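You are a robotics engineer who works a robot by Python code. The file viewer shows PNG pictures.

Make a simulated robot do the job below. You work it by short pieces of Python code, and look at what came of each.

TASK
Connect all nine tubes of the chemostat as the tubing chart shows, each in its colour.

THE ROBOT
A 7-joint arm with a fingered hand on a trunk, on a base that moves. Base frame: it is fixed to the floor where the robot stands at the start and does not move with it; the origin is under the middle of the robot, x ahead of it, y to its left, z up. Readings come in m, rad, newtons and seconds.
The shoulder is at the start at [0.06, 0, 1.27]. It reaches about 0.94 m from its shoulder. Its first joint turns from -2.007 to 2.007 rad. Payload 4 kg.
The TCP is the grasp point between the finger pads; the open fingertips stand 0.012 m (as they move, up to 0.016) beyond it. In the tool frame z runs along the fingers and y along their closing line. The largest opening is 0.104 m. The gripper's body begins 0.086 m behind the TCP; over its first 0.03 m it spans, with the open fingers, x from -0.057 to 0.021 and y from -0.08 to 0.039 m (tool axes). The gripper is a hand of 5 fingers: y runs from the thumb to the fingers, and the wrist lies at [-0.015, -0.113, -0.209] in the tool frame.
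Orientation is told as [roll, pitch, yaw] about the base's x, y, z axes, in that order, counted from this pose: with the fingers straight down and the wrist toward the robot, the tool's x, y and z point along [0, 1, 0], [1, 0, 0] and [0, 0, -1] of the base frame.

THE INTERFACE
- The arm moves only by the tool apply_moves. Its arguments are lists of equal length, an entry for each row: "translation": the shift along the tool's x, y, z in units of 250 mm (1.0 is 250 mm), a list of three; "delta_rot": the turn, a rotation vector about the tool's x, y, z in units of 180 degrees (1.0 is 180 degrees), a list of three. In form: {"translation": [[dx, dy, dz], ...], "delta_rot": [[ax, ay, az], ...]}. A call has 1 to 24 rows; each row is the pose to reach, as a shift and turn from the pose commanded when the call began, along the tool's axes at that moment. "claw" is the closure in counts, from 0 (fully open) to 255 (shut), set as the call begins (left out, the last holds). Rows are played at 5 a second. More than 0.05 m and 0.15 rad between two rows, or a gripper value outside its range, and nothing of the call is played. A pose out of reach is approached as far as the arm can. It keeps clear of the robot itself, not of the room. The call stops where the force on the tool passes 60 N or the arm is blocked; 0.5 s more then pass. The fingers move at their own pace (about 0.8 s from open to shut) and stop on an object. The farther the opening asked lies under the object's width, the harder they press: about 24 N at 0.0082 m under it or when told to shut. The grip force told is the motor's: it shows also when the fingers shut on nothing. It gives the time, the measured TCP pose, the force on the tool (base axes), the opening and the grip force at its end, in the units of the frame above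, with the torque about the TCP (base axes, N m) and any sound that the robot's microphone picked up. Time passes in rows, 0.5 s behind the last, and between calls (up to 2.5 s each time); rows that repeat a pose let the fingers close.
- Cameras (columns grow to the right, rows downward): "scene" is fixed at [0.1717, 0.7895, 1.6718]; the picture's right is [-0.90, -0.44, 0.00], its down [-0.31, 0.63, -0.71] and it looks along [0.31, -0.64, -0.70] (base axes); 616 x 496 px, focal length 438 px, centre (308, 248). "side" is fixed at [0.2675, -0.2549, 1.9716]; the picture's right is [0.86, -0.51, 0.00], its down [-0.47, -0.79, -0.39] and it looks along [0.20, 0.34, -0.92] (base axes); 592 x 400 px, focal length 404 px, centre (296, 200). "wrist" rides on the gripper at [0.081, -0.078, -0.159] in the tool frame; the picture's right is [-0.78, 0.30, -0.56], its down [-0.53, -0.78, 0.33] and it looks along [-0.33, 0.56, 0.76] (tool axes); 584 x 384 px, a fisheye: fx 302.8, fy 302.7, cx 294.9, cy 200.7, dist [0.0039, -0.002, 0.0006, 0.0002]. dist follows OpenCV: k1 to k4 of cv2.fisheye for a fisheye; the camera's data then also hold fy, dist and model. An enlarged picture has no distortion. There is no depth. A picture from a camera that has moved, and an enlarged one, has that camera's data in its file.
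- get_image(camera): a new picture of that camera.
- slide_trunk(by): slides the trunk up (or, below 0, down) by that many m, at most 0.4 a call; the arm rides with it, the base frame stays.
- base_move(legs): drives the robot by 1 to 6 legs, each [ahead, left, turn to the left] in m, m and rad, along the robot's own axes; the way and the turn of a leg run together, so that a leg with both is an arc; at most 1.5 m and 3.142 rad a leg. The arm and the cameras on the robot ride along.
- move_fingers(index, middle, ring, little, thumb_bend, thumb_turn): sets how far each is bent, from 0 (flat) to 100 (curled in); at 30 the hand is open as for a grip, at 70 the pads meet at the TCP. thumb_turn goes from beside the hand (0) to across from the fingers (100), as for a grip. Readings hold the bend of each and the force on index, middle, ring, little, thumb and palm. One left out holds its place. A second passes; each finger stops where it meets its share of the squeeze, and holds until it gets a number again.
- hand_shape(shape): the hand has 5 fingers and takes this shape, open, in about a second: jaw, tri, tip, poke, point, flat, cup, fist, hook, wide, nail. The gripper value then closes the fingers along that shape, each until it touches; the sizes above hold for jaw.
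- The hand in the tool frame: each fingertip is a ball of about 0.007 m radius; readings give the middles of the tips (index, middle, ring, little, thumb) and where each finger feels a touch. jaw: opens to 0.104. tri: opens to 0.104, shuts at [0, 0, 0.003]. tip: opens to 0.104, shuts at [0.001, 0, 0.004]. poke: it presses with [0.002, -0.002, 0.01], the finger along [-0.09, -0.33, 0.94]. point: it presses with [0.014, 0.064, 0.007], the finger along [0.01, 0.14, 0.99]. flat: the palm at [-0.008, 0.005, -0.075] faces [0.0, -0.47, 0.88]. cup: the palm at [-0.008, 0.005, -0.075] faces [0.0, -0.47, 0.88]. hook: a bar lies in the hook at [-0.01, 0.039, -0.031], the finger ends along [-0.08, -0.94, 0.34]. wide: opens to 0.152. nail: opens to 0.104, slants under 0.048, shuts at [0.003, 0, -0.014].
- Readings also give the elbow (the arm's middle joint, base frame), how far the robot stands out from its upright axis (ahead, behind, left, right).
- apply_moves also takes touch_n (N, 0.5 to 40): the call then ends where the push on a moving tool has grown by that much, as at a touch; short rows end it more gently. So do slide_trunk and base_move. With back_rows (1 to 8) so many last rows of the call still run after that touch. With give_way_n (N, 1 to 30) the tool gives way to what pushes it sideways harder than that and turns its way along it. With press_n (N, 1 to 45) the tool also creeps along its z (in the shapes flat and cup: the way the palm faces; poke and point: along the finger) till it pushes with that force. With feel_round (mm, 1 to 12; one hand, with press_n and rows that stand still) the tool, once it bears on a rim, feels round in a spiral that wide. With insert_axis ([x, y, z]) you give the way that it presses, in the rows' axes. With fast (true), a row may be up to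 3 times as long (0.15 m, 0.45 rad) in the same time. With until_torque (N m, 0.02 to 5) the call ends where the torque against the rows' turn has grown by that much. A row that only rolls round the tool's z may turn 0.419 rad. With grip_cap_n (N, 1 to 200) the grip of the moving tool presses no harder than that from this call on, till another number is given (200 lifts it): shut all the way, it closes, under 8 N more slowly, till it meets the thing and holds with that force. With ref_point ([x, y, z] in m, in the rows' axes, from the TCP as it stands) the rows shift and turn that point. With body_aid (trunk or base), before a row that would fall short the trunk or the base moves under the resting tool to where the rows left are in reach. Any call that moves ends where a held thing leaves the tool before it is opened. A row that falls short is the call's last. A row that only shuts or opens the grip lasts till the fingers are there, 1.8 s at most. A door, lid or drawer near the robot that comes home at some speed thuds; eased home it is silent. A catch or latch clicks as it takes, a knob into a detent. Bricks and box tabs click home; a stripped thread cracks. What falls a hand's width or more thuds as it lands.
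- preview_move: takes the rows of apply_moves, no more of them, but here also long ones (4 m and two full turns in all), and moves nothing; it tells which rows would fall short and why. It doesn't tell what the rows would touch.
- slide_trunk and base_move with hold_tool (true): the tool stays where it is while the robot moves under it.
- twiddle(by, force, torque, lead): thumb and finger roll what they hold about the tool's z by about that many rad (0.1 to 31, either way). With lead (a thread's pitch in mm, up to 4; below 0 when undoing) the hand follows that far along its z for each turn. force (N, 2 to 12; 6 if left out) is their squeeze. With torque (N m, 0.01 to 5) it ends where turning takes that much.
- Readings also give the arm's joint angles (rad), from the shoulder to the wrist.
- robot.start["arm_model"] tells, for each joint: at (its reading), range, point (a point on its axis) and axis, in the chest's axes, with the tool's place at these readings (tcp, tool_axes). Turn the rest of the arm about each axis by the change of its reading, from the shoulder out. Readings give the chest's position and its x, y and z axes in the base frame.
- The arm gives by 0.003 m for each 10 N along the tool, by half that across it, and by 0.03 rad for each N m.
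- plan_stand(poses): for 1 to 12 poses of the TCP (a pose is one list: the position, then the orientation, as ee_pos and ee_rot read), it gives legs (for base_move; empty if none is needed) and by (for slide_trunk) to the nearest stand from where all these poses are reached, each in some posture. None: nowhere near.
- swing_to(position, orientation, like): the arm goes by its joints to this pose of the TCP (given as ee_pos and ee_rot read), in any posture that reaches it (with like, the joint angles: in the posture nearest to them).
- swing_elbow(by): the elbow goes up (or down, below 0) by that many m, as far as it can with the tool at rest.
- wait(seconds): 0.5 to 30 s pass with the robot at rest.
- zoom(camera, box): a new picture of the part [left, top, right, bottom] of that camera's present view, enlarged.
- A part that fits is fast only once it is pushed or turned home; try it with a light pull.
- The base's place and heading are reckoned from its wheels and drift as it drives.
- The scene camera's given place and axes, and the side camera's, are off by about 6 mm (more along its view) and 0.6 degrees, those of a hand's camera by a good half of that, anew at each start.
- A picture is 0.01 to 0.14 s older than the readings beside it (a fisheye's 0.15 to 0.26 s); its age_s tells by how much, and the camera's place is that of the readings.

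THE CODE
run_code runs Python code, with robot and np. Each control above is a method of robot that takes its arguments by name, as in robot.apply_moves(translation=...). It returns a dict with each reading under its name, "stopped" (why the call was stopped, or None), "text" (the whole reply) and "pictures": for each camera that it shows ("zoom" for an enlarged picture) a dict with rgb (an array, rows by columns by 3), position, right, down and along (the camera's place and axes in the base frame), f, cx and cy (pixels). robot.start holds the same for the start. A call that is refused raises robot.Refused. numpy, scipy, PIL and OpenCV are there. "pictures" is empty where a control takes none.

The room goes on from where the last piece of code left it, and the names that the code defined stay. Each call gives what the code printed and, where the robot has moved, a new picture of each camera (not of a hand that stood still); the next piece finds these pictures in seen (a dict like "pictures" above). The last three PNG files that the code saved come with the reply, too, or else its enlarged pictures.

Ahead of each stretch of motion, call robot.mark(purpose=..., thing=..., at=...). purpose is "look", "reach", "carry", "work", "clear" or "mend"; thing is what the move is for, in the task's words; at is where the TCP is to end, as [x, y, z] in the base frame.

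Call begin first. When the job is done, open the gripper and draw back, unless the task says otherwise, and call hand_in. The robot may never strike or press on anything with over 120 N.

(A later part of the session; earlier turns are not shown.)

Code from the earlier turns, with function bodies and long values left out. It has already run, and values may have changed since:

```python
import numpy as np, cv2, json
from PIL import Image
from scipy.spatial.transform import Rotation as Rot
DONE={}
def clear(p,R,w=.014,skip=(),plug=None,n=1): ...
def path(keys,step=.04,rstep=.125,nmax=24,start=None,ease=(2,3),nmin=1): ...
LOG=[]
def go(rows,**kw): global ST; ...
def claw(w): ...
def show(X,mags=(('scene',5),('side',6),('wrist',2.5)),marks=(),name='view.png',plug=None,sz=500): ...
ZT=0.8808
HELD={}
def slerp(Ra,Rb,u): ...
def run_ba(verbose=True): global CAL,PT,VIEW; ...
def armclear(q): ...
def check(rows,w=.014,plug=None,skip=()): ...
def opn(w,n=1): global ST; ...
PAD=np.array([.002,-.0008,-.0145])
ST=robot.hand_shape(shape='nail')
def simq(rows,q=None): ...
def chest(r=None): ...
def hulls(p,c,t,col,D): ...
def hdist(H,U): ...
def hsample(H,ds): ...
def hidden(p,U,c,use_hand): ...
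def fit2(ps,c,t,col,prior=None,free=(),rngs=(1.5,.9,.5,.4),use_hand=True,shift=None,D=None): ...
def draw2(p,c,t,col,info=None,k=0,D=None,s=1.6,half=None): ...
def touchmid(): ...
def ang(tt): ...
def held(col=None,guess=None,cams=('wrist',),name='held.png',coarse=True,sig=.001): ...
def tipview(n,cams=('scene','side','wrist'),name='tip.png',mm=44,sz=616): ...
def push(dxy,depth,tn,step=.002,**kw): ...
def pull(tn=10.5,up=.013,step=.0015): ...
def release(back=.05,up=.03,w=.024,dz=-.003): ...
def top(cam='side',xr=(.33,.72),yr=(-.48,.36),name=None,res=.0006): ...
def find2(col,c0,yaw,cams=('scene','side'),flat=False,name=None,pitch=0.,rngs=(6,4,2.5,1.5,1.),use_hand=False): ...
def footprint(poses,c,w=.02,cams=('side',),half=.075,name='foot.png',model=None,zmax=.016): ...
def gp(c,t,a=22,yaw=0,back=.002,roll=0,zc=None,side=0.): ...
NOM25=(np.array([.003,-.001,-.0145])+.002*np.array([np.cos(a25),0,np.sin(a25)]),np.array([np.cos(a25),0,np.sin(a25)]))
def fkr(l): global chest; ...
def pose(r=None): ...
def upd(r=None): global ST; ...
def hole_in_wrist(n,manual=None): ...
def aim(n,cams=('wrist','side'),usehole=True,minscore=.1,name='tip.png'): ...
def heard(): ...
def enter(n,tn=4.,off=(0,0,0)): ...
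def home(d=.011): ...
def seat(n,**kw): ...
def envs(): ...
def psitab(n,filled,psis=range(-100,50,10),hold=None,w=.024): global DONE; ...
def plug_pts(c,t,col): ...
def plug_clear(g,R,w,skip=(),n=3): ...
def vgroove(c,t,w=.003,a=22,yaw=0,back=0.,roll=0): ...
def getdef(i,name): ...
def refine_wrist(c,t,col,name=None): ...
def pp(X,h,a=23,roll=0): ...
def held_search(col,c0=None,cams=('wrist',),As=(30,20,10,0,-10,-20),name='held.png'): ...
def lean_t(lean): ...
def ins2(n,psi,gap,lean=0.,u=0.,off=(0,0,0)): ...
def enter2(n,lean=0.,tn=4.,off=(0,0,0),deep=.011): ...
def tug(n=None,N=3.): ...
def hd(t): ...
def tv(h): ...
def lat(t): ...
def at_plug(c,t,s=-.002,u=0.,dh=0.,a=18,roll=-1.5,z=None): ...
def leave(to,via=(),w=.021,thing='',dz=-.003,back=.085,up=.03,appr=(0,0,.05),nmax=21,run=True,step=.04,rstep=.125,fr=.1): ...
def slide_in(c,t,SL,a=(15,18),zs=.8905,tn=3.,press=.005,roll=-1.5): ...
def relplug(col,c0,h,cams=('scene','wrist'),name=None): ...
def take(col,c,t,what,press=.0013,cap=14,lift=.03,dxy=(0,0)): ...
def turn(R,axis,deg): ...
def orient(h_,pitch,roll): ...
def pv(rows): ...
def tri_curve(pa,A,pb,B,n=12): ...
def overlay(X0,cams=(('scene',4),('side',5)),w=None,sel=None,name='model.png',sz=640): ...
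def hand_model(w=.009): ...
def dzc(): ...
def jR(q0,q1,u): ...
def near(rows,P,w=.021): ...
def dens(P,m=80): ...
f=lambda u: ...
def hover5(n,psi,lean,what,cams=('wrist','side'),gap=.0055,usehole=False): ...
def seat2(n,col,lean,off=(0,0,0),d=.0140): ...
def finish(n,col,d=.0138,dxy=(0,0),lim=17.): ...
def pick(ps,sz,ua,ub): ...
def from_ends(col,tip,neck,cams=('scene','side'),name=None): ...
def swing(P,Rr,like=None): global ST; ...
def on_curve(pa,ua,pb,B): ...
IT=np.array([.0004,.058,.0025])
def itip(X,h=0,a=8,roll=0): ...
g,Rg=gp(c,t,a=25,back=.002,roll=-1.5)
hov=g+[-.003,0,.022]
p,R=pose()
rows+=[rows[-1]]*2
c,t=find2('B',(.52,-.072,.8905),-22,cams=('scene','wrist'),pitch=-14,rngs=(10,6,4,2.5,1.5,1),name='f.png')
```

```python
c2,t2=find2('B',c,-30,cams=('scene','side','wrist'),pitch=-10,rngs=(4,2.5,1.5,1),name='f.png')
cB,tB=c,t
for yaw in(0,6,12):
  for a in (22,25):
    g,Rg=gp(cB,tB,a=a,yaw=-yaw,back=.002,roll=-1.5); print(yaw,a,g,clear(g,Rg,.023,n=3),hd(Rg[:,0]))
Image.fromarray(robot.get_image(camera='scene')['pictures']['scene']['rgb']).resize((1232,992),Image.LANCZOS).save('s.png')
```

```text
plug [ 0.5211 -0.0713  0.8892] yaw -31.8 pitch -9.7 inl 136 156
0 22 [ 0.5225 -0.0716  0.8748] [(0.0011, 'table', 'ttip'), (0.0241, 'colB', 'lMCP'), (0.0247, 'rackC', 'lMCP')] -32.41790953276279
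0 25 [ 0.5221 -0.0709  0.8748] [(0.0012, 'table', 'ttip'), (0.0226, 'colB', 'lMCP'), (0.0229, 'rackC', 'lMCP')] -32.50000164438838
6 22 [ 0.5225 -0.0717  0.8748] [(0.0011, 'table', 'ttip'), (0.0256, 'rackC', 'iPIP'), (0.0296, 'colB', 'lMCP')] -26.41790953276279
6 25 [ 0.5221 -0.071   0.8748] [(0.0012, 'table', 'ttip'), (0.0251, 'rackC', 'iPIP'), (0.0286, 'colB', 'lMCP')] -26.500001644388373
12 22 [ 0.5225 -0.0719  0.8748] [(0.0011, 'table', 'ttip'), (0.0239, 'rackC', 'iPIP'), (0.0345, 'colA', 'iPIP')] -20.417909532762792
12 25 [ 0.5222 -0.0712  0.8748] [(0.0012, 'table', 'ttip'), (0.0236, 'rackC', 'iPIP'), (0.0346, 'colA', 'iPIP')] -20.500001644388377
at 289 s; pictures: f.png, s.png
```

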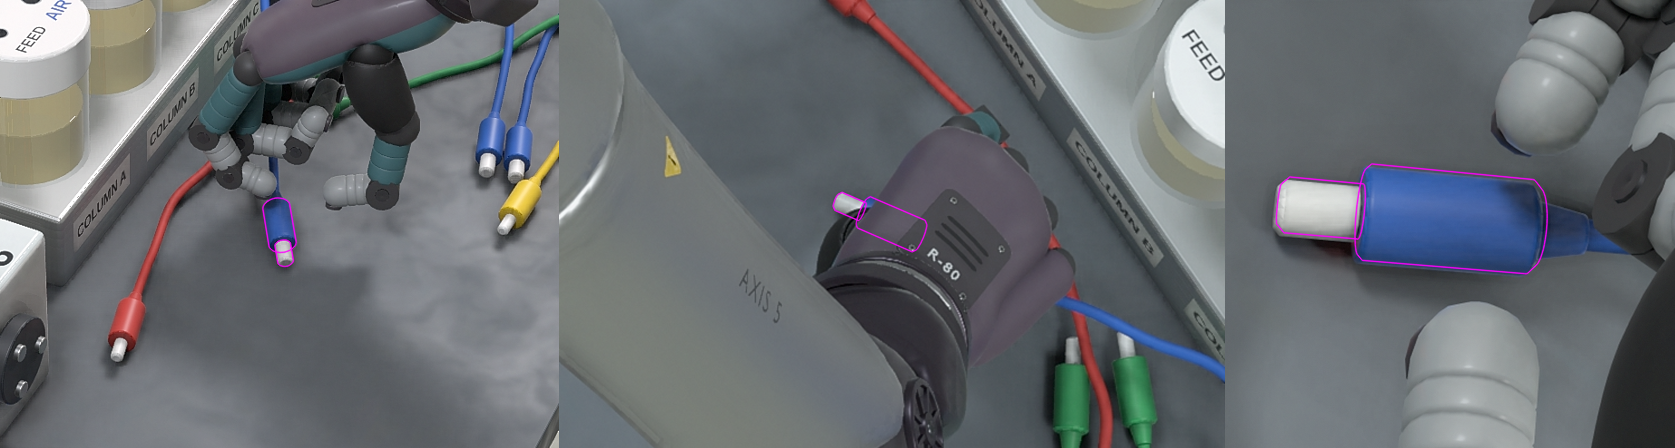

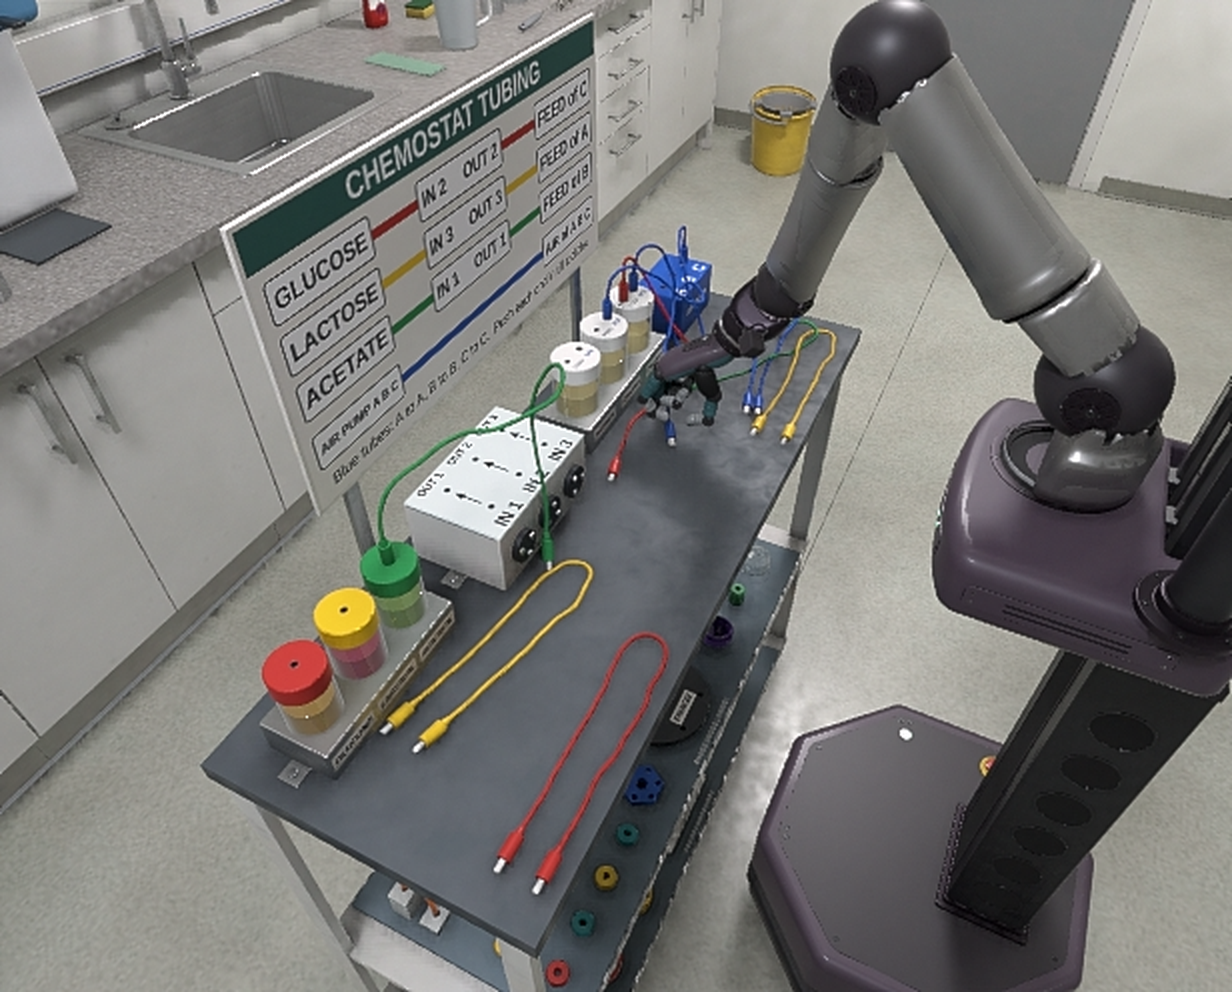

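```python
for r in LOG[-45:]:
    print(round(r['time'],1) if 'time' in r else '', np.round(r['ee_pos'],4), round(r['width'],4), np.round(r['contact_force'],1), (r.get('stopped') or '')[:40])
print(PAD,NOM25,IT)
g,Rg=gp(cB,tB,a=25,yaw=-4,back=.002,roll=-1.5)
```

```text
168.9 [0.4845 0.2125 0.8845] 0.0019 [-0.3 -0.1  1.1] stopped in row 7: the force on the tool 
170.1 [0.4832 0.2118 0.886 ] 0.0031 [ 1.  -0.2  2.1] stopped in row 4: the force on the tool 
171.9 [0.4806 0.2329 0.8826] 0.0038 [ 0.1  0.2 -0.5] 
174.3 [0.4866 0.233  0.8755] 0.0206 [ 0.7 -0.1 -0.1] stopped in row 8: the force on the tool 
176.2 [0.4849 0.2131 0.8757] 0.0209 [0.1 1.3 0.9] 
178.8 [0.4854 0.2126 0.8762] 0.0071 [ 0.2 -1.3  1.8] 
180.7 [0.4838 0.2113 0.9044] 0.0068 [-0.4  0.5  0.6] 
181.6 [0.4841 0.2116 0.9044] 0.0069 [-0.6  0.3 -0.2] 
186.6 [ 0.6531 -0.185   1.0436] 0.0055 [-0.2  0.5  0.2] 
188.6 [ 0.6531 -0.1842  1.0326] 0.0055 [-0.3  0.5  0.3] 
190.6 [ 0.6528 -0.1852  1.0236] 0.0062 [1.1 0.2 1.8] stopped in row 7: the force on the tool 
192.7 [ 0.6532 -0.1846  1.0131] 0.0061 [-0.3  1.8  7.9] 
194.2 [ 0.6535 -0.1861  1.016 ] 0.0061 [-0.7  1.2 -2.1] 
199.0 [0.3793 0.1514 0.8965] 0.0217 [ 0.7  0.1 -0.3] 
202.6 [0.3801 0.1288 0.8759] 0.0215 [0.8 0.  0.2] stopped in row 13: the force on the tool
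204.4 [0.3862 0.1168 0.8743] 0.0215 [ 0.5 -0.1  0.6] stopped in row 7: the force on the tool 
206.1 [0.3851 0.1168 0.8733] 0.0083 [0.1 0.1 2.1] 
207.8 [0.3851 0.1179 0.9034] 0.0082 [-0.5  0.1 -0.3] 
208.5 [0.385  0.118  0.9035] 0.0077 [ 0.3 -0.9 -0.4] 
213.0 [ 0.4401 -0.104   1.3073] 0.0075 [ 0.1 -0.2  0.2] 
216.3 [ 0.4783 -0.0079  1.426 ] 0.0075 [-0.2  0.   0.2] 
219.1 [0.4934 0.0868 1.5006] 0.0076 [-0.1 -0.1 -0.7] 
230.6 [0.5157 0.3152 1.2558] 0.0064 [-0.3  0.   0.3] 
237.6 [0.6561 0.363  1.0492] 0.0065 [-0.3  0.2 -0.8] 
240.0 [0.6569 0.3656 1.0385] 0.0065 [1.1 0.2 0. ] 
243.1 [0.6547 0.3658 1.0279] 0.0069 [ 1.3  0.4 -1.7] stopped in row 9: the force on the tool 
245.2 [0.6551 0.3683 1.0196] 0.007 [ 0.2  0.1 10. ] 
246.3 [0.6547 0.3682 1.0209] 0.0069 [ 2.1 -0.4 -2.6] 
251.3 [0.4134 0.1302 1.0602] 0.0213 [-0.6  0.   0.6] 
255.3 [ 0.5783 -0.0141  0.8973] 0.0213 [-1.1 -0.1 -0.2] 
257.2 [ 0.5762 -0.0164  0.8726] 0.0218 [-0.6 -0.1  3.9] 
258.9 [ 0.5758 -0.0167  0.8725] 0.0078 [ 0.5 -0.3  2.3] 
260.8 [ 0.5639 -0.0192  0.906 ] 0.0072 [-0.2 -0.7 -0.1] 
265.9 [ 0.6522 -0.14    1.0449] 0.0081 [-0.4  0.9  0.1] 
266.6 [ 0.6523 -0.1401  1.0449] 0.0081 [ 0.1 -0.1 -0.1] 
268.1 [ 0.6566 -0.1404  1.0376] 0.0081 [ 0.3 -0.3 -0.1] 
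270.7 [ 0.6546 -0.1388  1.0252] 0.0059 [ 3.1 -0.5  1.9] stopped in row 9: the force on the tool 
272.6 [ 0.6547 -0.1376  1.0209] 0.006 [-0.9 -0.4  2.3] stopped in row 7: the force on the tool 
274.4 [ 0.653  -0.1379  1.015 ] 0.0059 [-0.9 -1.4 12.7] 
275.5 [ 0.653  -0.1384  1.0185] 0.0053 [ 0.5 -0.5 -4. ] 
277.9 [ 0.5764 -0.0334  1.0913] 0.0208 [-0.4 -0.2 -0.6] 
280.9 [ 0.4952 -0.0661  1.0301] 0.0208 [ 0.7  0.3 -0.1] 
283.1 [ 0.5277 -0.1268  0.924 ] 0.1021 [ 0.8 -0.5 -0.6] 
286.8 [ 0.4791 -0.1169  0.9065] 0.1021 [0.  0.2 0.6] 
289.0 [ 0.5139 -0.0746  0.8987] 0.023 [ 0.2  0.7 -0.6] 
[ 0.002  -0.0008 -0.0145] (array([ 0.0048, -0.001 , -0.0137]), array([0.9063, 0.    , 0.4226])) [0.0004 0.058  0.0025]
at 289 s; pictures: none, as the robot has not moved
```

```python
G=[gp(cB,tB,a=25,yaw=y,back=.002,roll=-1.5) for y in (0,-6)]
footprint(G,cB,w=.023,cams=('scene',),half=.075)
for g,R in G:
    nm,X,r=hand_model(.023); X=g+X@R.T
    print([(n,x.round(3).tolist(),round((x[2]-rr-ZT)*1000,1)) for n,x,rr in zip(nm,X,r) if x[2]-rr-ZT<.02])
im=robot.get_image(camera='wrist')['pictures']['wrist']['rgb']; Image.fromarray(im).resize((1168,768),Image.LANCZOS).save('w.png')
```

```text
[('itip', [0.538, -0.063, 0.89], np.float64(1.6)), ('itip', [0.546, -0.058, 0.891], np.float64(2.6)), ('iDIP', [0.553, -0.053, 0.892], np.float64(3.6)), ('iDIP', [0.56, -0.051, 0.902], np.float64(12.3)), ('ttip', [0.506, -0.083, 0.89], np.float64(1.2)), ('ttip', [0.5, -0.087, 0.892], np.float64(2.8)), ('ttip', [0.494, -0.092, 0.894], np.float64(4.5)), ('tIP', [0.488, -0.096, 0.897], np.float64(6.1)), ('tIP', [0.486, -0.099, 0.906], np.float64(14.8)), ('mPIP', [0.553, -0.074, 0.907], np.float64(16.8)), ('mPIP', [0.542, -0.079, 0.907], np.float64(16.9)), ('mDIP', [0.531, -0.085, 0.907], np.float64(17.0)),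 ('rPIP', [0.56, -0.091, 0.906], np.float64(15.8)), ('rPIP', [0.549, -0.096, 0.907], np.float64(17.6)), ('rDIP', [0.539, -0.101, 0.909], np.float64(19.4)), ('lPIP', [0.565, -0.111, 0.909], np.float64(19.6))]
[('itip', [0.539, -0.064, 0.89], np.float64(1.6)), ('itip', [0.547, -0.06, 0.891], np.float64(2.6)), ('iDIP', [0.555, -0.057, 0.892], np.float64(3.6)), ('iDIP', [0.561, -0.056, 0.902], np.float64(12.3)), ('ttip', [0.505, -0.081, 0.89], np.float64(1.2)), ('ttip', [0.499, -0.085, 0.892], np.float64(2.8)), ('ttip', [0.492, -0.089, 0.894], np.float64(4.5)), ('tIP', [0.485, -0.093, 0.897], np.float64(6.1)), ('tIP', [0.484, -0.095, 0.906], np.float64(14.8)), ('mPIP', [0.552, -0.077, 0.907], np.float64(16.8)), ('mPIP', [0.541, -0.081, 0.907], np.float64(16.9)), ('mDIP', [0.53, -0.086, 0.907], np.float64(17.0)), ('rPIP', [0.558, -0.095, 0.906], np.float64(15.8)), ('rPIP', [0.547, -0.099, 0.907], np.float64(17.6)), ('rDIP', [0.536, -0.103, 0.909], np.float64(19.4)), ('lPIP', [0.561, -0.116, 0.909], np.float64(19.6))]
at 289 s; pictures: foot.png, w.png
```

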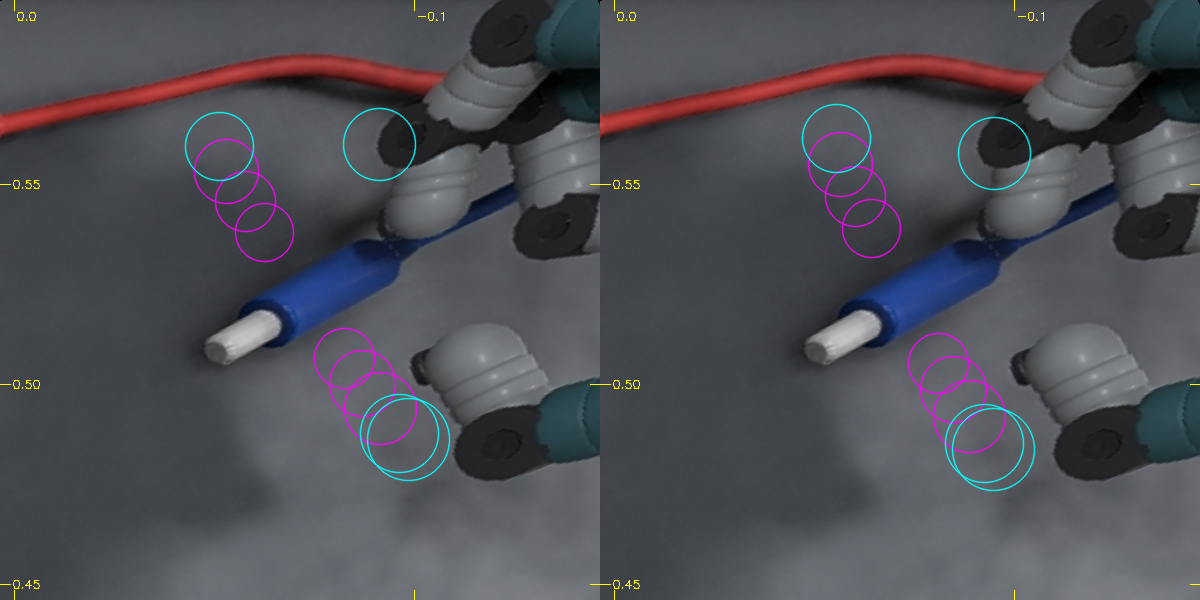

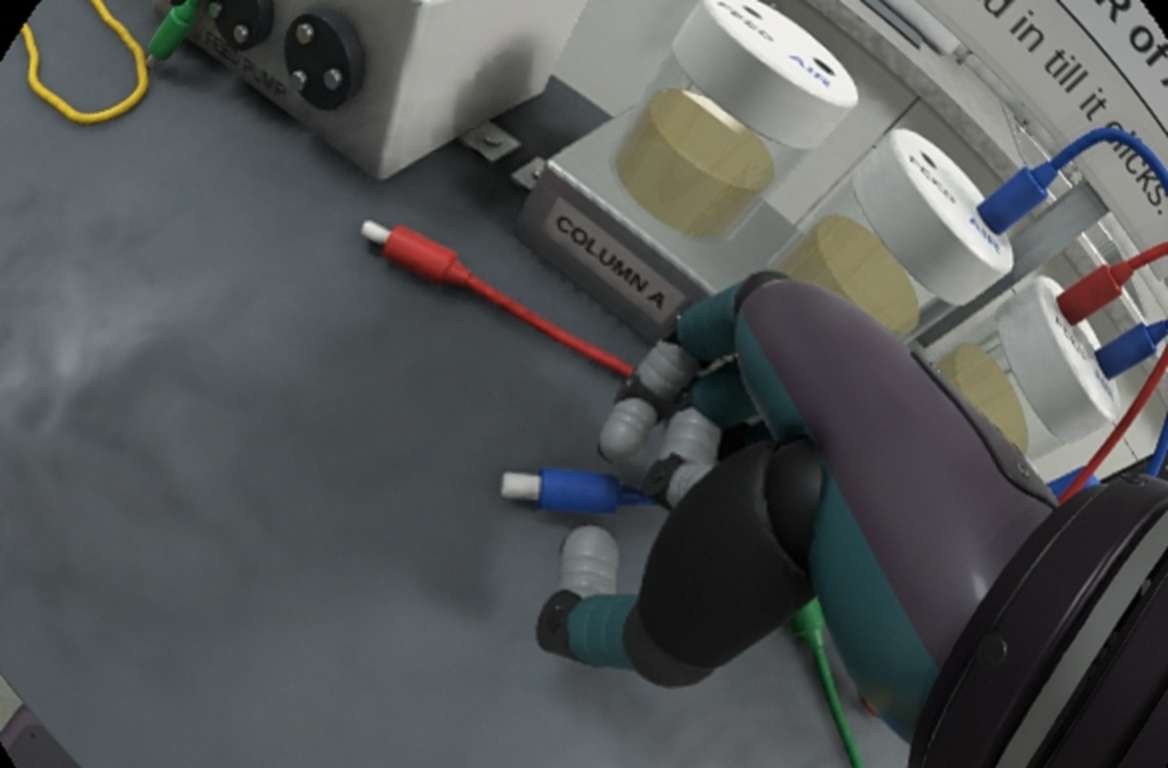

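```python
def down(g,Rg,tn=3.,over=.004,zturn=.014,slow=.006,**kw):
    "turn and centre over the first rows, then straight down till the nails touch"
    p,R=pose(); z1=min(p[2]-.002,g[2]+zturn); k=max(2,int(np.ceil(max(Rot.from_matrix(Rg@R.T).magnitude()/.09,np.linalg.norm(np.r_[g[:2],z1]-p)/.005))))
    rows=[(np.r_[(p+(g-p)*(i+1)/k)[:2],p[2]+(z1-p[2])*((i+1)/k)**1.5],slerp(R,Rg,(i+1)/k)) for i in range(k)]
    z=z1
    while z>g[2]-over+1e-4:
        z-=.004 if z>g[2]+slow+.002 else .002; rows.append((np.r_[g[:2],z],Rg))
    return go(rows,touch_n=tn,**kw)
g,Rg=gp(cB,tB,a=25,yaw=-2,back=.002,roll=-1.5)
robot.mark(purpose='reach',thing='second end of the blue tube for air B',at=g.tolist())
r=down(g,Rg,zturn=.016)
ps=show(cB,mags=(('scene',6),('wrist',4)))
```

```text
t 292.1 stop stopped in row 12: the force on the tool changed by as much as was asked; the commanded pose now lies on the row's line, as far along as the tool got pos [0.5212, -0.0713, 0.8749] F [0.0, -0.5, 0.4] T [0.01, 0.01, 0.0] w 0.0227 grip 0.1 ff [0.1, 0.0, 0.1, 0.0, 0.0, 0.1]
  q [0.168, 0.976, -0.368, 1.747, -1.62, -0.958, 1.079] elbow [0.3457, -0.0454, 1.3699] trunk [-0.754, 0.236] tips [0.0027, 0.0189, -0.0139] [0.0021, -0.0189, -0.0143]
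  > joints allow a turn about the tool's z of: [4.189, -5.061]
  > stops so far: 1
  > stopped in row 12: the force on the tool changed by as much as was asked; the commanded pose now lies on the row's line, as far along as the tool got
  off [-0.9572 -0.6557  3.2379] [0.21 0.36 0.03]
at 292 s; pictures: scene, wrist, side, view.png
```

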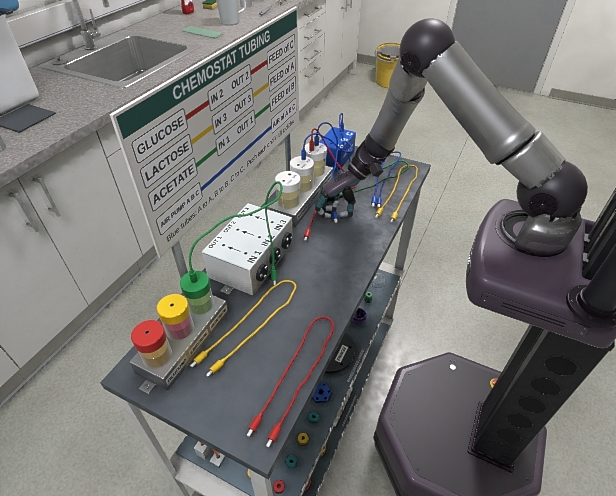

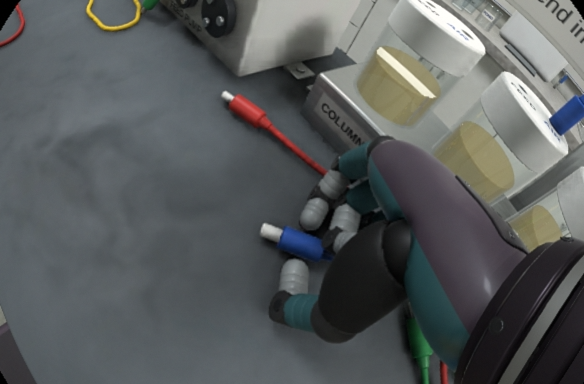

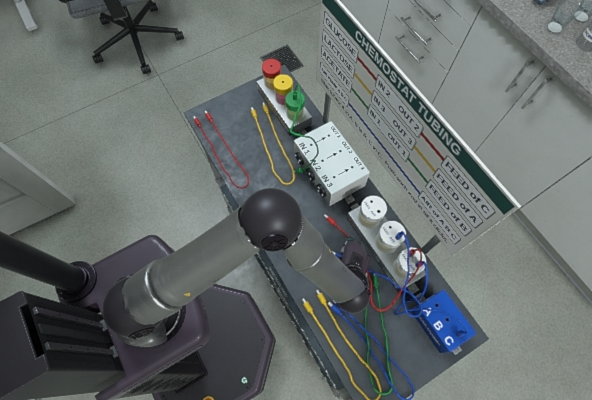

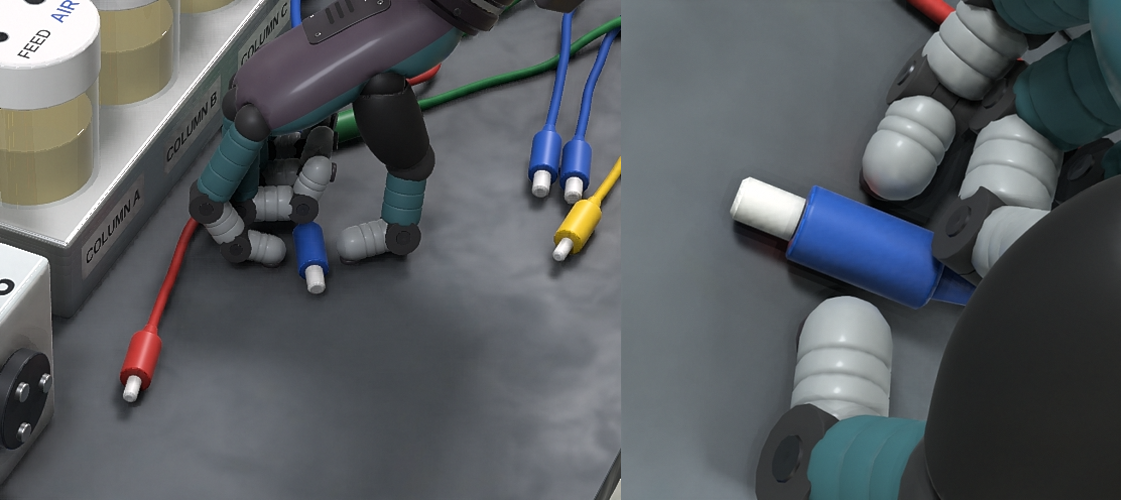

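```python
take('B',cB,tB,'second end of the blue tube for air B',press=.0013,cap=20,lift=.03,dxy=(-.004,-.003))
```

```text
t 293.7 stop None pos [0.522, -0.0707, 0.8727] F [0.2, -0.8, 2.1] T [0.02, -0.03, 0.0] w 0.0069 grip 9.4 ff [9.5, 0.0, 0.0, 0.0, 8.8, 0.0]
  q [0.166, 0.979, -0.367, 1.747, -1.616, -0.956, 1.077] elbow [0.3457, -0.0454, 1.3699] trunk [-0.754, 0.236] tips [0.0047, 0.0105, -0.0122] [0.0037, -0.0134, -0.0163]
  > mean force: [-0.28, -0.37, 1.37]
  > touch: [[0.0024, 0.006, -0.0128], -, -, -, [0.0035, -0.0073, -0.0152]]
  > joints allow a turn about the tool's z of: [4.189, -5.061]
  > stops so far: 1
  off [ 0.3012  1.0517 -0.4555] [0.02 0.05 0.03]
t 295.4 stop None pos [0.5163, -0.0733, 0.9035] F [0.1, 0.0, 0.1] T [-0.03, -0.01, 0.03] w 0.0069 grip 9.9 ff [8.4, 0.0, 0.0, 0.0, 8.6, 0.1]
  q [0.154, 0.904, -0.396, 1.778, -1.667, -0.977, 1.124] elbow [0.3305, -0.0409, 1.3916] trunk [-0.754, 0.236] tips [0.0047, 0.0105, -0.0122] [0.0037, -0.0134, -0.0163]
  > touch: [[0.0038, 0.0046, -0.014], -, -, -, [0.003, -0.007, -0.0153]]
  > joints allow a turn about the tool's z of: [1.047, -5.061]
  > stops so far: 1
  off [-0.9845  0.2278  0.057 ] [-0.06 -0.01  0.06]
held [  3.8  -0.8 -13. ] a,side (np.float64(21.7), np.float64(-3.2)) pinch at -1.1 miss [ 0.4 -0.2 -0.9] inl 63 72 shift [[0.0, -0.0]] | world tip [ 0.5022 -0.0532  0.9134] tilt [-31.2  47.6]
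at 295 s; pictures: scene, wrist, side, held.png
```

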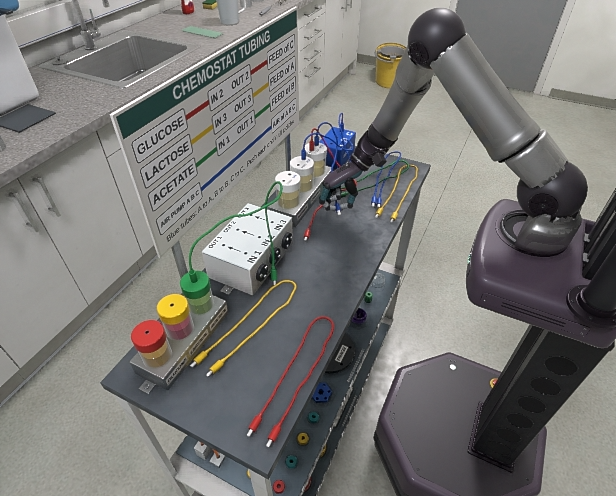

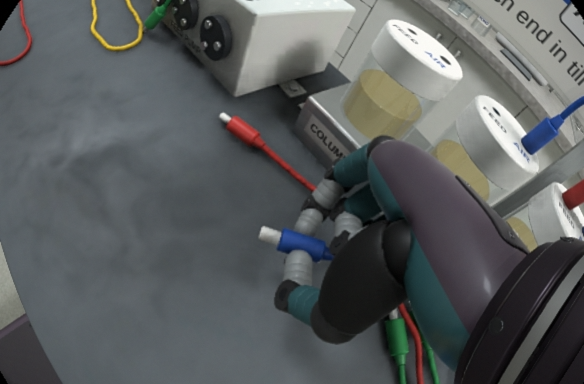

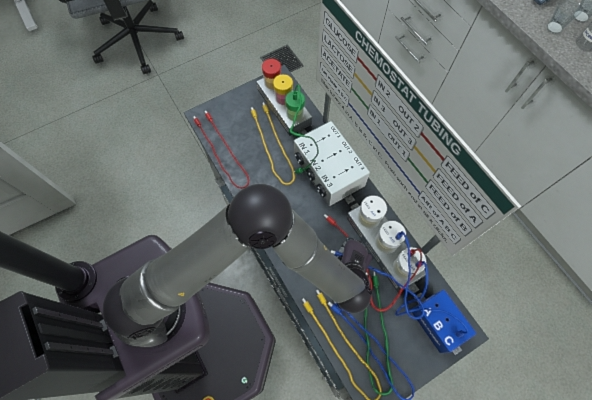

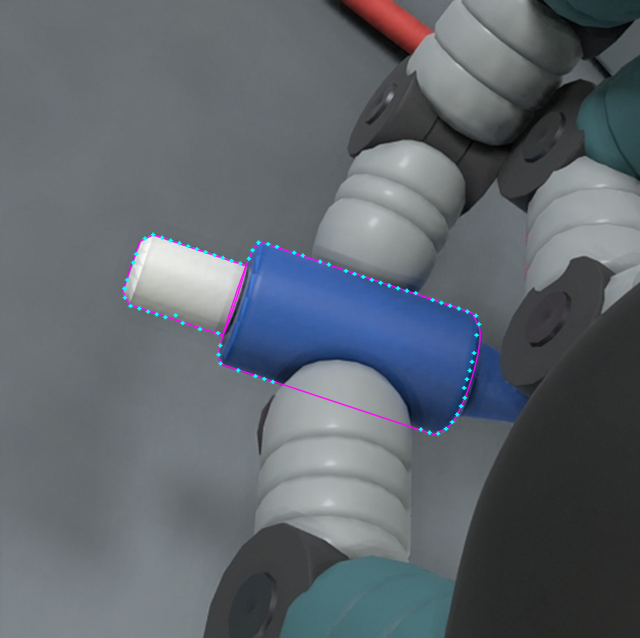

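```python
ps=show(np.array([.6,-.24,.97]),mags=(('scene',4),('side',3)),sz=760)
psitab('PB',list(DONE),psis=range(-100,10,10))
print(PT['PB'],PT['PA'])
```

```text
PB ['PC', 'AC', 'FC', 'ACE', 'AB'] -100:-1(colC/cam) -90:15 -80:27 -70:25 -60:22 -50:18 -40:15 -30:10 -20:5 -10:0(plugPC/ttip) 0:-6(plugPC/tIP)
[ 0.6429 -0.3511  0.9558] [ 0.6428 -0.3112  0.9558]
at 295 s; pictures: none, as the robot has not moved
```

```python
ps=show(np.array([.6,-.24,.97]),mags=(('scene',4.5),('side',3.5)),sz=620)
```

```text
at 295 s; pictures: view.png
```

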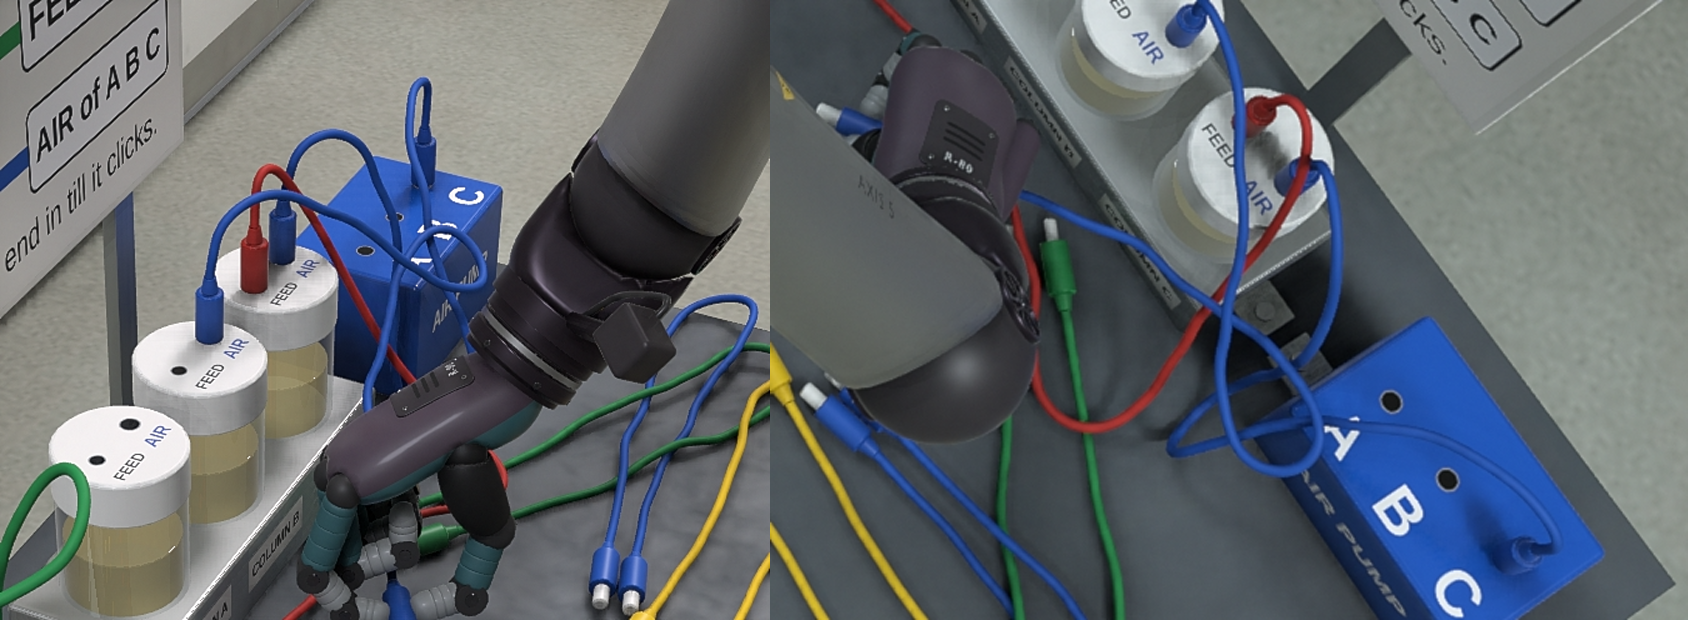

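```python
def curve(ps,sz,A,B,n=14):
    sa=ps[0]['rgb'].shape[0]/sz; sb=ps[1]['rgb'].shape[0]/sz; w0=int(round(ps[0]['rgb'].shape[1]/sa))
    return tri_curve(ps[0],np.array(A,float)*sa,ps[1],(np.array(B,float)-[w0,0])*sb,n)
BMc=curve(ps,620,[(208,285),(215,230),(240,200),(290,193),(340,213),(400,258),(450,286),(482,278),(480,250),(450,230),(420,238),(398,270),(385,330),(368,405)],
  [(1192,15),(1205,8),(1225,35),(1240,120),(1243,220),(1230,310),(1220,400),(1240,452),(1280,472),(1315,455),(1312,405),(1280,350),(1215,303),(1130,238)],16)
BL2=curve(ps,620,[(467,345),(445,290),(425,230),(412,140),(412,95),(424,78),(430,100),(427,140)],[(1172,452),(1230,440),(1330,422),(1420,430),(1490,462),(1540,510),(1553,545),(1530,552)],10)
BL1=curve(ps,620,[(283,205),(293,160),(330,132),(365,155),(390,210),(400,270),(400,340)],[(1305,172),(1320,165),(1335,220),(1330,310),(1300,365),(1225,395)],8)
RMc=curve(ps,620,[(253,230),(260,180),(275,168),(300,200),(350,290),(415,385)],[(1262,108),(1275,100),(1300,110),(1308,160),(1270,230),(1210,315),(1150,400)],8)
for n,x in dict(BM=BMc,BL1=BL1,BL2=BL2,RM=RMc).items(): print(n); print(x.round(3))
```

```text
BM
[[ 0.645 -0.127  1.035]
 [ 0.644 -0.133  1.057]
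 [ 0.634 -0.141  1.076]
 [ 0.629 -0.165  1.067]
 [ 0.619 -0.189  1.054]
 [ 0.609 -0.211  1.036]
 [ 0.597 -0.231  1.012]
 [ 0.583 -0.251  0.991]
 [ 0.567 -0.277  0.977]
 [ 0.572 -0.302  0.972]
 [ 0.592 -0.308  0.983]
 [ 0.602 -0.283  0.985]
 [ 0.603 -0.261  0.981]
 [ 0.596 -0.235  0.974]
 [ 0.589 -0.208  0.963]
 [ 0.587 -0.189  0.947]]
BL1
[[ 0.645 -0.21   1.035]
 [ 0.638 -0.215  1.063]
 [ 0.628 -0.236  1.064]
 [ 0.62  -0.253  1.047]
 [ 0.614 -0.268  1.015]
 [ 0.609 -0.276  0.979]
 [ 0.605 -0.274  0.946]
 [ 0.595 -0.269  0.933]]
BL2
[[ 0.558 -0.277  0.936]
 [ 0.574 -0.287  0.937]
 [ 0.589 -0.294  0.956]
 [ 0.602 -0.301  0.976]
 [ 0.612 -0.311  0.996]
 [ 0.623 -0.323  1.016]
 [ 0.633 -0.343  1.029]
 [ 0.641 -0.367  1.026]
 [ 0.642 -0.389  1.014]
 [ 0.642 -0.39   0.985]]
RM
[[ 0.645 -0.177  1.037]
 [ 0.648 -0.191  1.059]
 [ 0.639 -0.21   1.043]
 [ 0.628 -0.219  1.014]
 [ 0.615 -0.227  0.985]
 [ 0.6   -0.235  0.958]
 [ 0.585 -0.243  0.93 ]
 [ 0.572 -0.251  0.92 ]]
at 295 s; pictures: none, as the robot has not moved
```

```python
import matplotlib
print(matplotlib.__version__)
```

```text
Traceback (most recent call last):
  File "code160", line 1, in <module>
    import matplotlib
ModuleNotFoundError: No module named 'matplotlib'
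at 295 s; pictures: none, as the robot has not moved
```

```python
def planview(poses,curves,c,half=.14,w=.008,name='plan.png',res=.0006,plug=True,zc=None):
    ims=[]; B,C=envs(); N=int(2*half/res); zc=c[2] if zc is None else zc
    for g,R in poses:
        col=[]
        for view in(0,1):
            im=np.full((N,N,3),255,np.uint8)
            f=(lambda X:(int((c[1]+half-X[1])/res),int((c[0]+half-X[0])/res))) if view==0 else (lambda X:(int((c[1]+half-X[1])/res),int((zc+half-X[2])/res)))
            for k,(lo,hi) in B.items(): cv2.rectangle(im,f(lo),f(hi),(120,120,120),1)
            for k,(cc,rr,zt) in C.items():
                if view==0: cv2.circle(im,f(cc),int(rr/res),(90,90,90),1)
                else: cv2.rectangle(im,f((0,cc[1]-rr,zt)),f((0,cc[1]+rr,ZT)),(160,160,160),1)
            for n in PT: cv2.circle(im,f(PT[n]),4,(0,0,0),-1)
            nm,X,r=hand_model(w); X=g+X@R.T
            for x,rr in zip(X,r): cv2.circle(im,f(x),int(rr/res),(200,100,200),1,cv2.LINE_AA)
            if plug: cv2.line(im,f(g+R@(HELD['c']+.025*HELD['t'])),f(g+R@(HELD['c']-.03*HELD['t'])),(0,150,150),5)
            for P,cl in curves:
                D=dens(P,60); d=(np.linalg.norm(D[:,None]-X[None],axis=2)-r).min(1)
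                cv2.polylines(im,[np.array([f(x) for x in D],np.int32)],False,cl,2,cv2.LINE_AA)
                for x,dd in zip(D,d):
                    if dd<.003: cv2.circle(im,f(x),4,(255,140,0),-1)
            col.append(im)
        ims.append(np.vstack(col))
    Image.fromarray(np.hstack(ims)).save(name)
BLc=np.r_[BL1,[[.57,-.265,.93]],BL2]
CV=[(BLc,(0,0,255)),(RMc,(255,0,0)),(BMc[:7],(0,160,255))]
H0=dict(HELD)
planview([ins2('PB',ps_,.004,4) for ps_ in(-20,-35,-50,-70)],CV,np.array([.57,-.31,1.0]),res=.0007)
```

```text
at 295 s; pictures: plan.png
```

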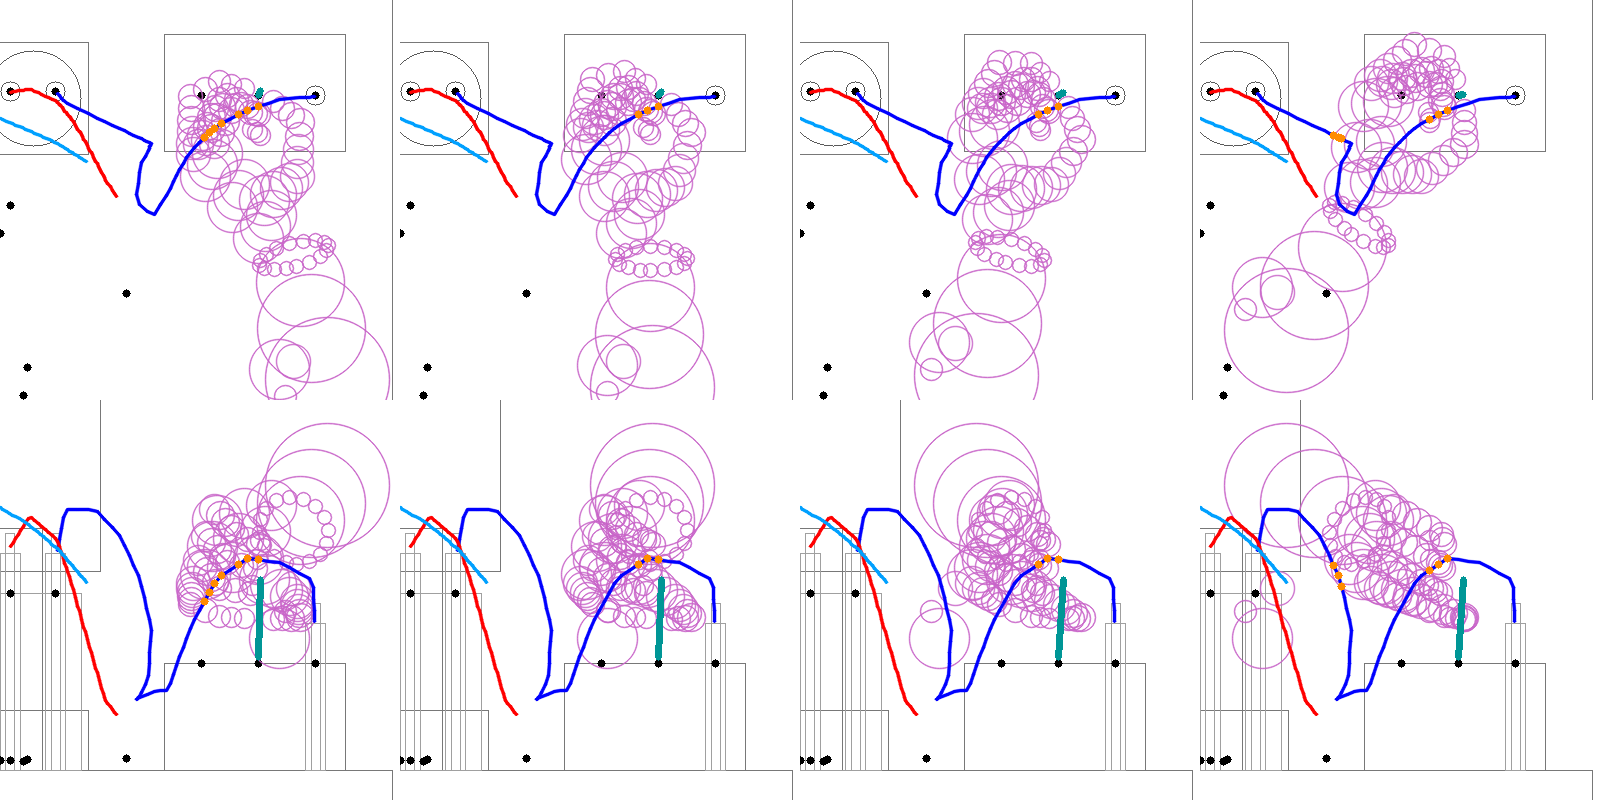

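```python
p,R=pose(); h,Rh=ins2('PB',-45,.013,4); pl=(HELD['c'],HELD['t'])
print(h,np.degrees(Rot.from_matrix(Rh@R.T).magnitude()))
keys=[(np.array([.505,-.085,.96]),slerp(R,Rh,.08)),(np.array([.495,-.19,1.05]),slerp(R,Rh,.5)),(np.array([.53,-.335,1.03]),slerp(R,Rh,.95)),(h+[-.05,0,.006],Rh),(h,Rh)]
rows=path(keys,step=.03,rstep=.11,ease=(2,5)); rows+=[rows[-1]]
ok=check(rows,w=.008,plug=pl); qs,_=simq(rows); print(qs[::3].round(2)); print([r[0].round(3).tolist() for r in rows])
```

```text
[ 0.654  -0.3614  0.9916] 80.32624536042292
rows 22 steps [0.029 0.105] least 20 (0.013, 'air', 'ptip') end (0.013, 'air', 'ptip') forearm (0.13, 'colC') qend [ 0.36  1.03 -0.47  1.55 -0.73 -0.97 -0.5 ] ik 0.0
   ['every row is in reach']
[[ 0.15  0.88 -0.41  1.79 -1.68 -0.97  1.12]
 [ 0.11  0.65 -0.49  1.93 -1.7  -0.89  0.98]
 [ 0.13  0.49 -0.55  2.02 -1.61 -0.79  0.65]
 [ 0.21  0.5  -0.56  2.05 -1.32 -0.8   0.14]
 [ 0.32  0.68 -0.57  1.99 -0.99 -1.   -0.35]
 [ 0.37  0.92 -0.52  1.77 -0.78 -1.09 -0.54]
 [ 0.36  1.01 -0.48  1.6  -0.73 -1.   -0.51]
 [ 0.36  1.03 -0.47  1.55 -0.73 -0.97 -0.5 ]]
[[0.515, -0.076, 0.912], [0.512, -0.081, 0.929], [0.507, -0.094, 0.955], [0.504, -0.11, 0.978], [0.501, -0.128, 0.997], [0.499, -0.147, 1.013], [0.499, -0.167, 1.025], [0.5, -0.187, 1.034], [0.502, -0.209, 1.039], [0.506, -0.231, 1.042], [0.511, -0.255, 1.041], [0.517, -0.279, 1.038], [0.526, -0.303, 1.033], [0.54, -0.327, 1.026], [0.56, -0.345, 1.017], [0.585, -0.354, 1.007], [0.607, -0.358, 1.0], [0.626, -0.36, 0.996], [0.64, -0.361, 0.994], [0.649, -0.361, 0.992], [0.654, -0.361, 0.992], [0.654, -0.361, 0.992]]
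at 295 s; pictures: scene, wrist, side
```

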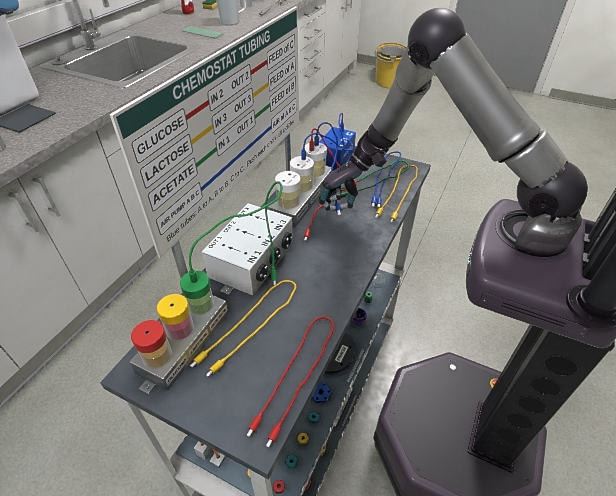

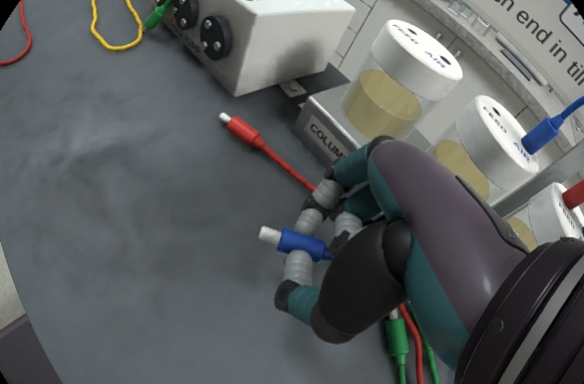

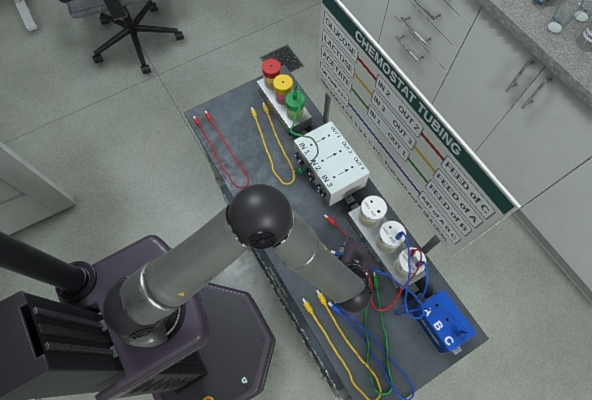

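```python
s=h+[-.075,.004,.014]
keys=[(np.array([.505,-.085,.96]),slerp(R,Rh,.08)),(np.array([.495,-.19,1.06]),slerp(R,Rh,.5)),(np.array([.525,-.335,1.035]),slerp(R,Rh,.95)),(s,Rh)]
rows=path(keys,step=.032,rstep=.115,ease=(2,3)); rows+=[rows[-1]]
if check(rows,w=.008,plug=pl):
    robot.mark(purpose='carry',thing='blue tube end to air pump port B',at=s.tolist()); go(rows)
    held_search('B',name=None)
    ps=show(np.array([.59,-.28,1.0]),mags=(('scene',4.5),('side',3.5)),sz=620)
```

```text
rows 18 steps [0.03  0.108] least 0 (0.0326, 'colB', 'lMCP') end (0.0438, 'air', 'ptip') forearm (0.131, 'colC') qend [ 0.39  0.92 -0.51  1.78 -0.77 -1.12 -0.57] ik 0.0
   ['every row is in reach']
t 299.8 stop None pos [0.58, -0.3592, 1.0048] F [-0.3, -0.2, -0.6] T [-0.02, -0.01, 0.02] w 0.0073 grip 9.2 ff [8.6, 0.0, 0.1, 0.0, 8.6, 0.0]
  q [0.394, 0.927, -0.508, 1.78, -0.768, -1.122, -0.579] elbow [0.3158, -0.1086, 1.3856] trunk [-0.754, 0.236] tips [0.0043, 0.0096, -0.0137] [0.0032, -0.0131, -0.016]
  > touch: [[0.0028, 0.005, -0.0141], -, -, -, [0.0026, -0.0068, -0.015]]
  > joints allow a turn about the tool's z of: [6.109, -3.665]
  > stops so far: 1
  off [ 1.2858 -1.6197 -1.8528] [-0.   -0.19 -0.05]
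held [  4.4  -1.4 -14.1] a,side (np.float64(19.4), np.float64(-5.8)) pinch at -1.4 miss [-0.   0.3  0.2] inl 58 65 shift [[0.0, 0.0]] | world tip [ 0.5664 -0.3477  0.981 ] tilt [-6.   2.8]
at 301 s; pictures: scene, wrist, side, view.png
```

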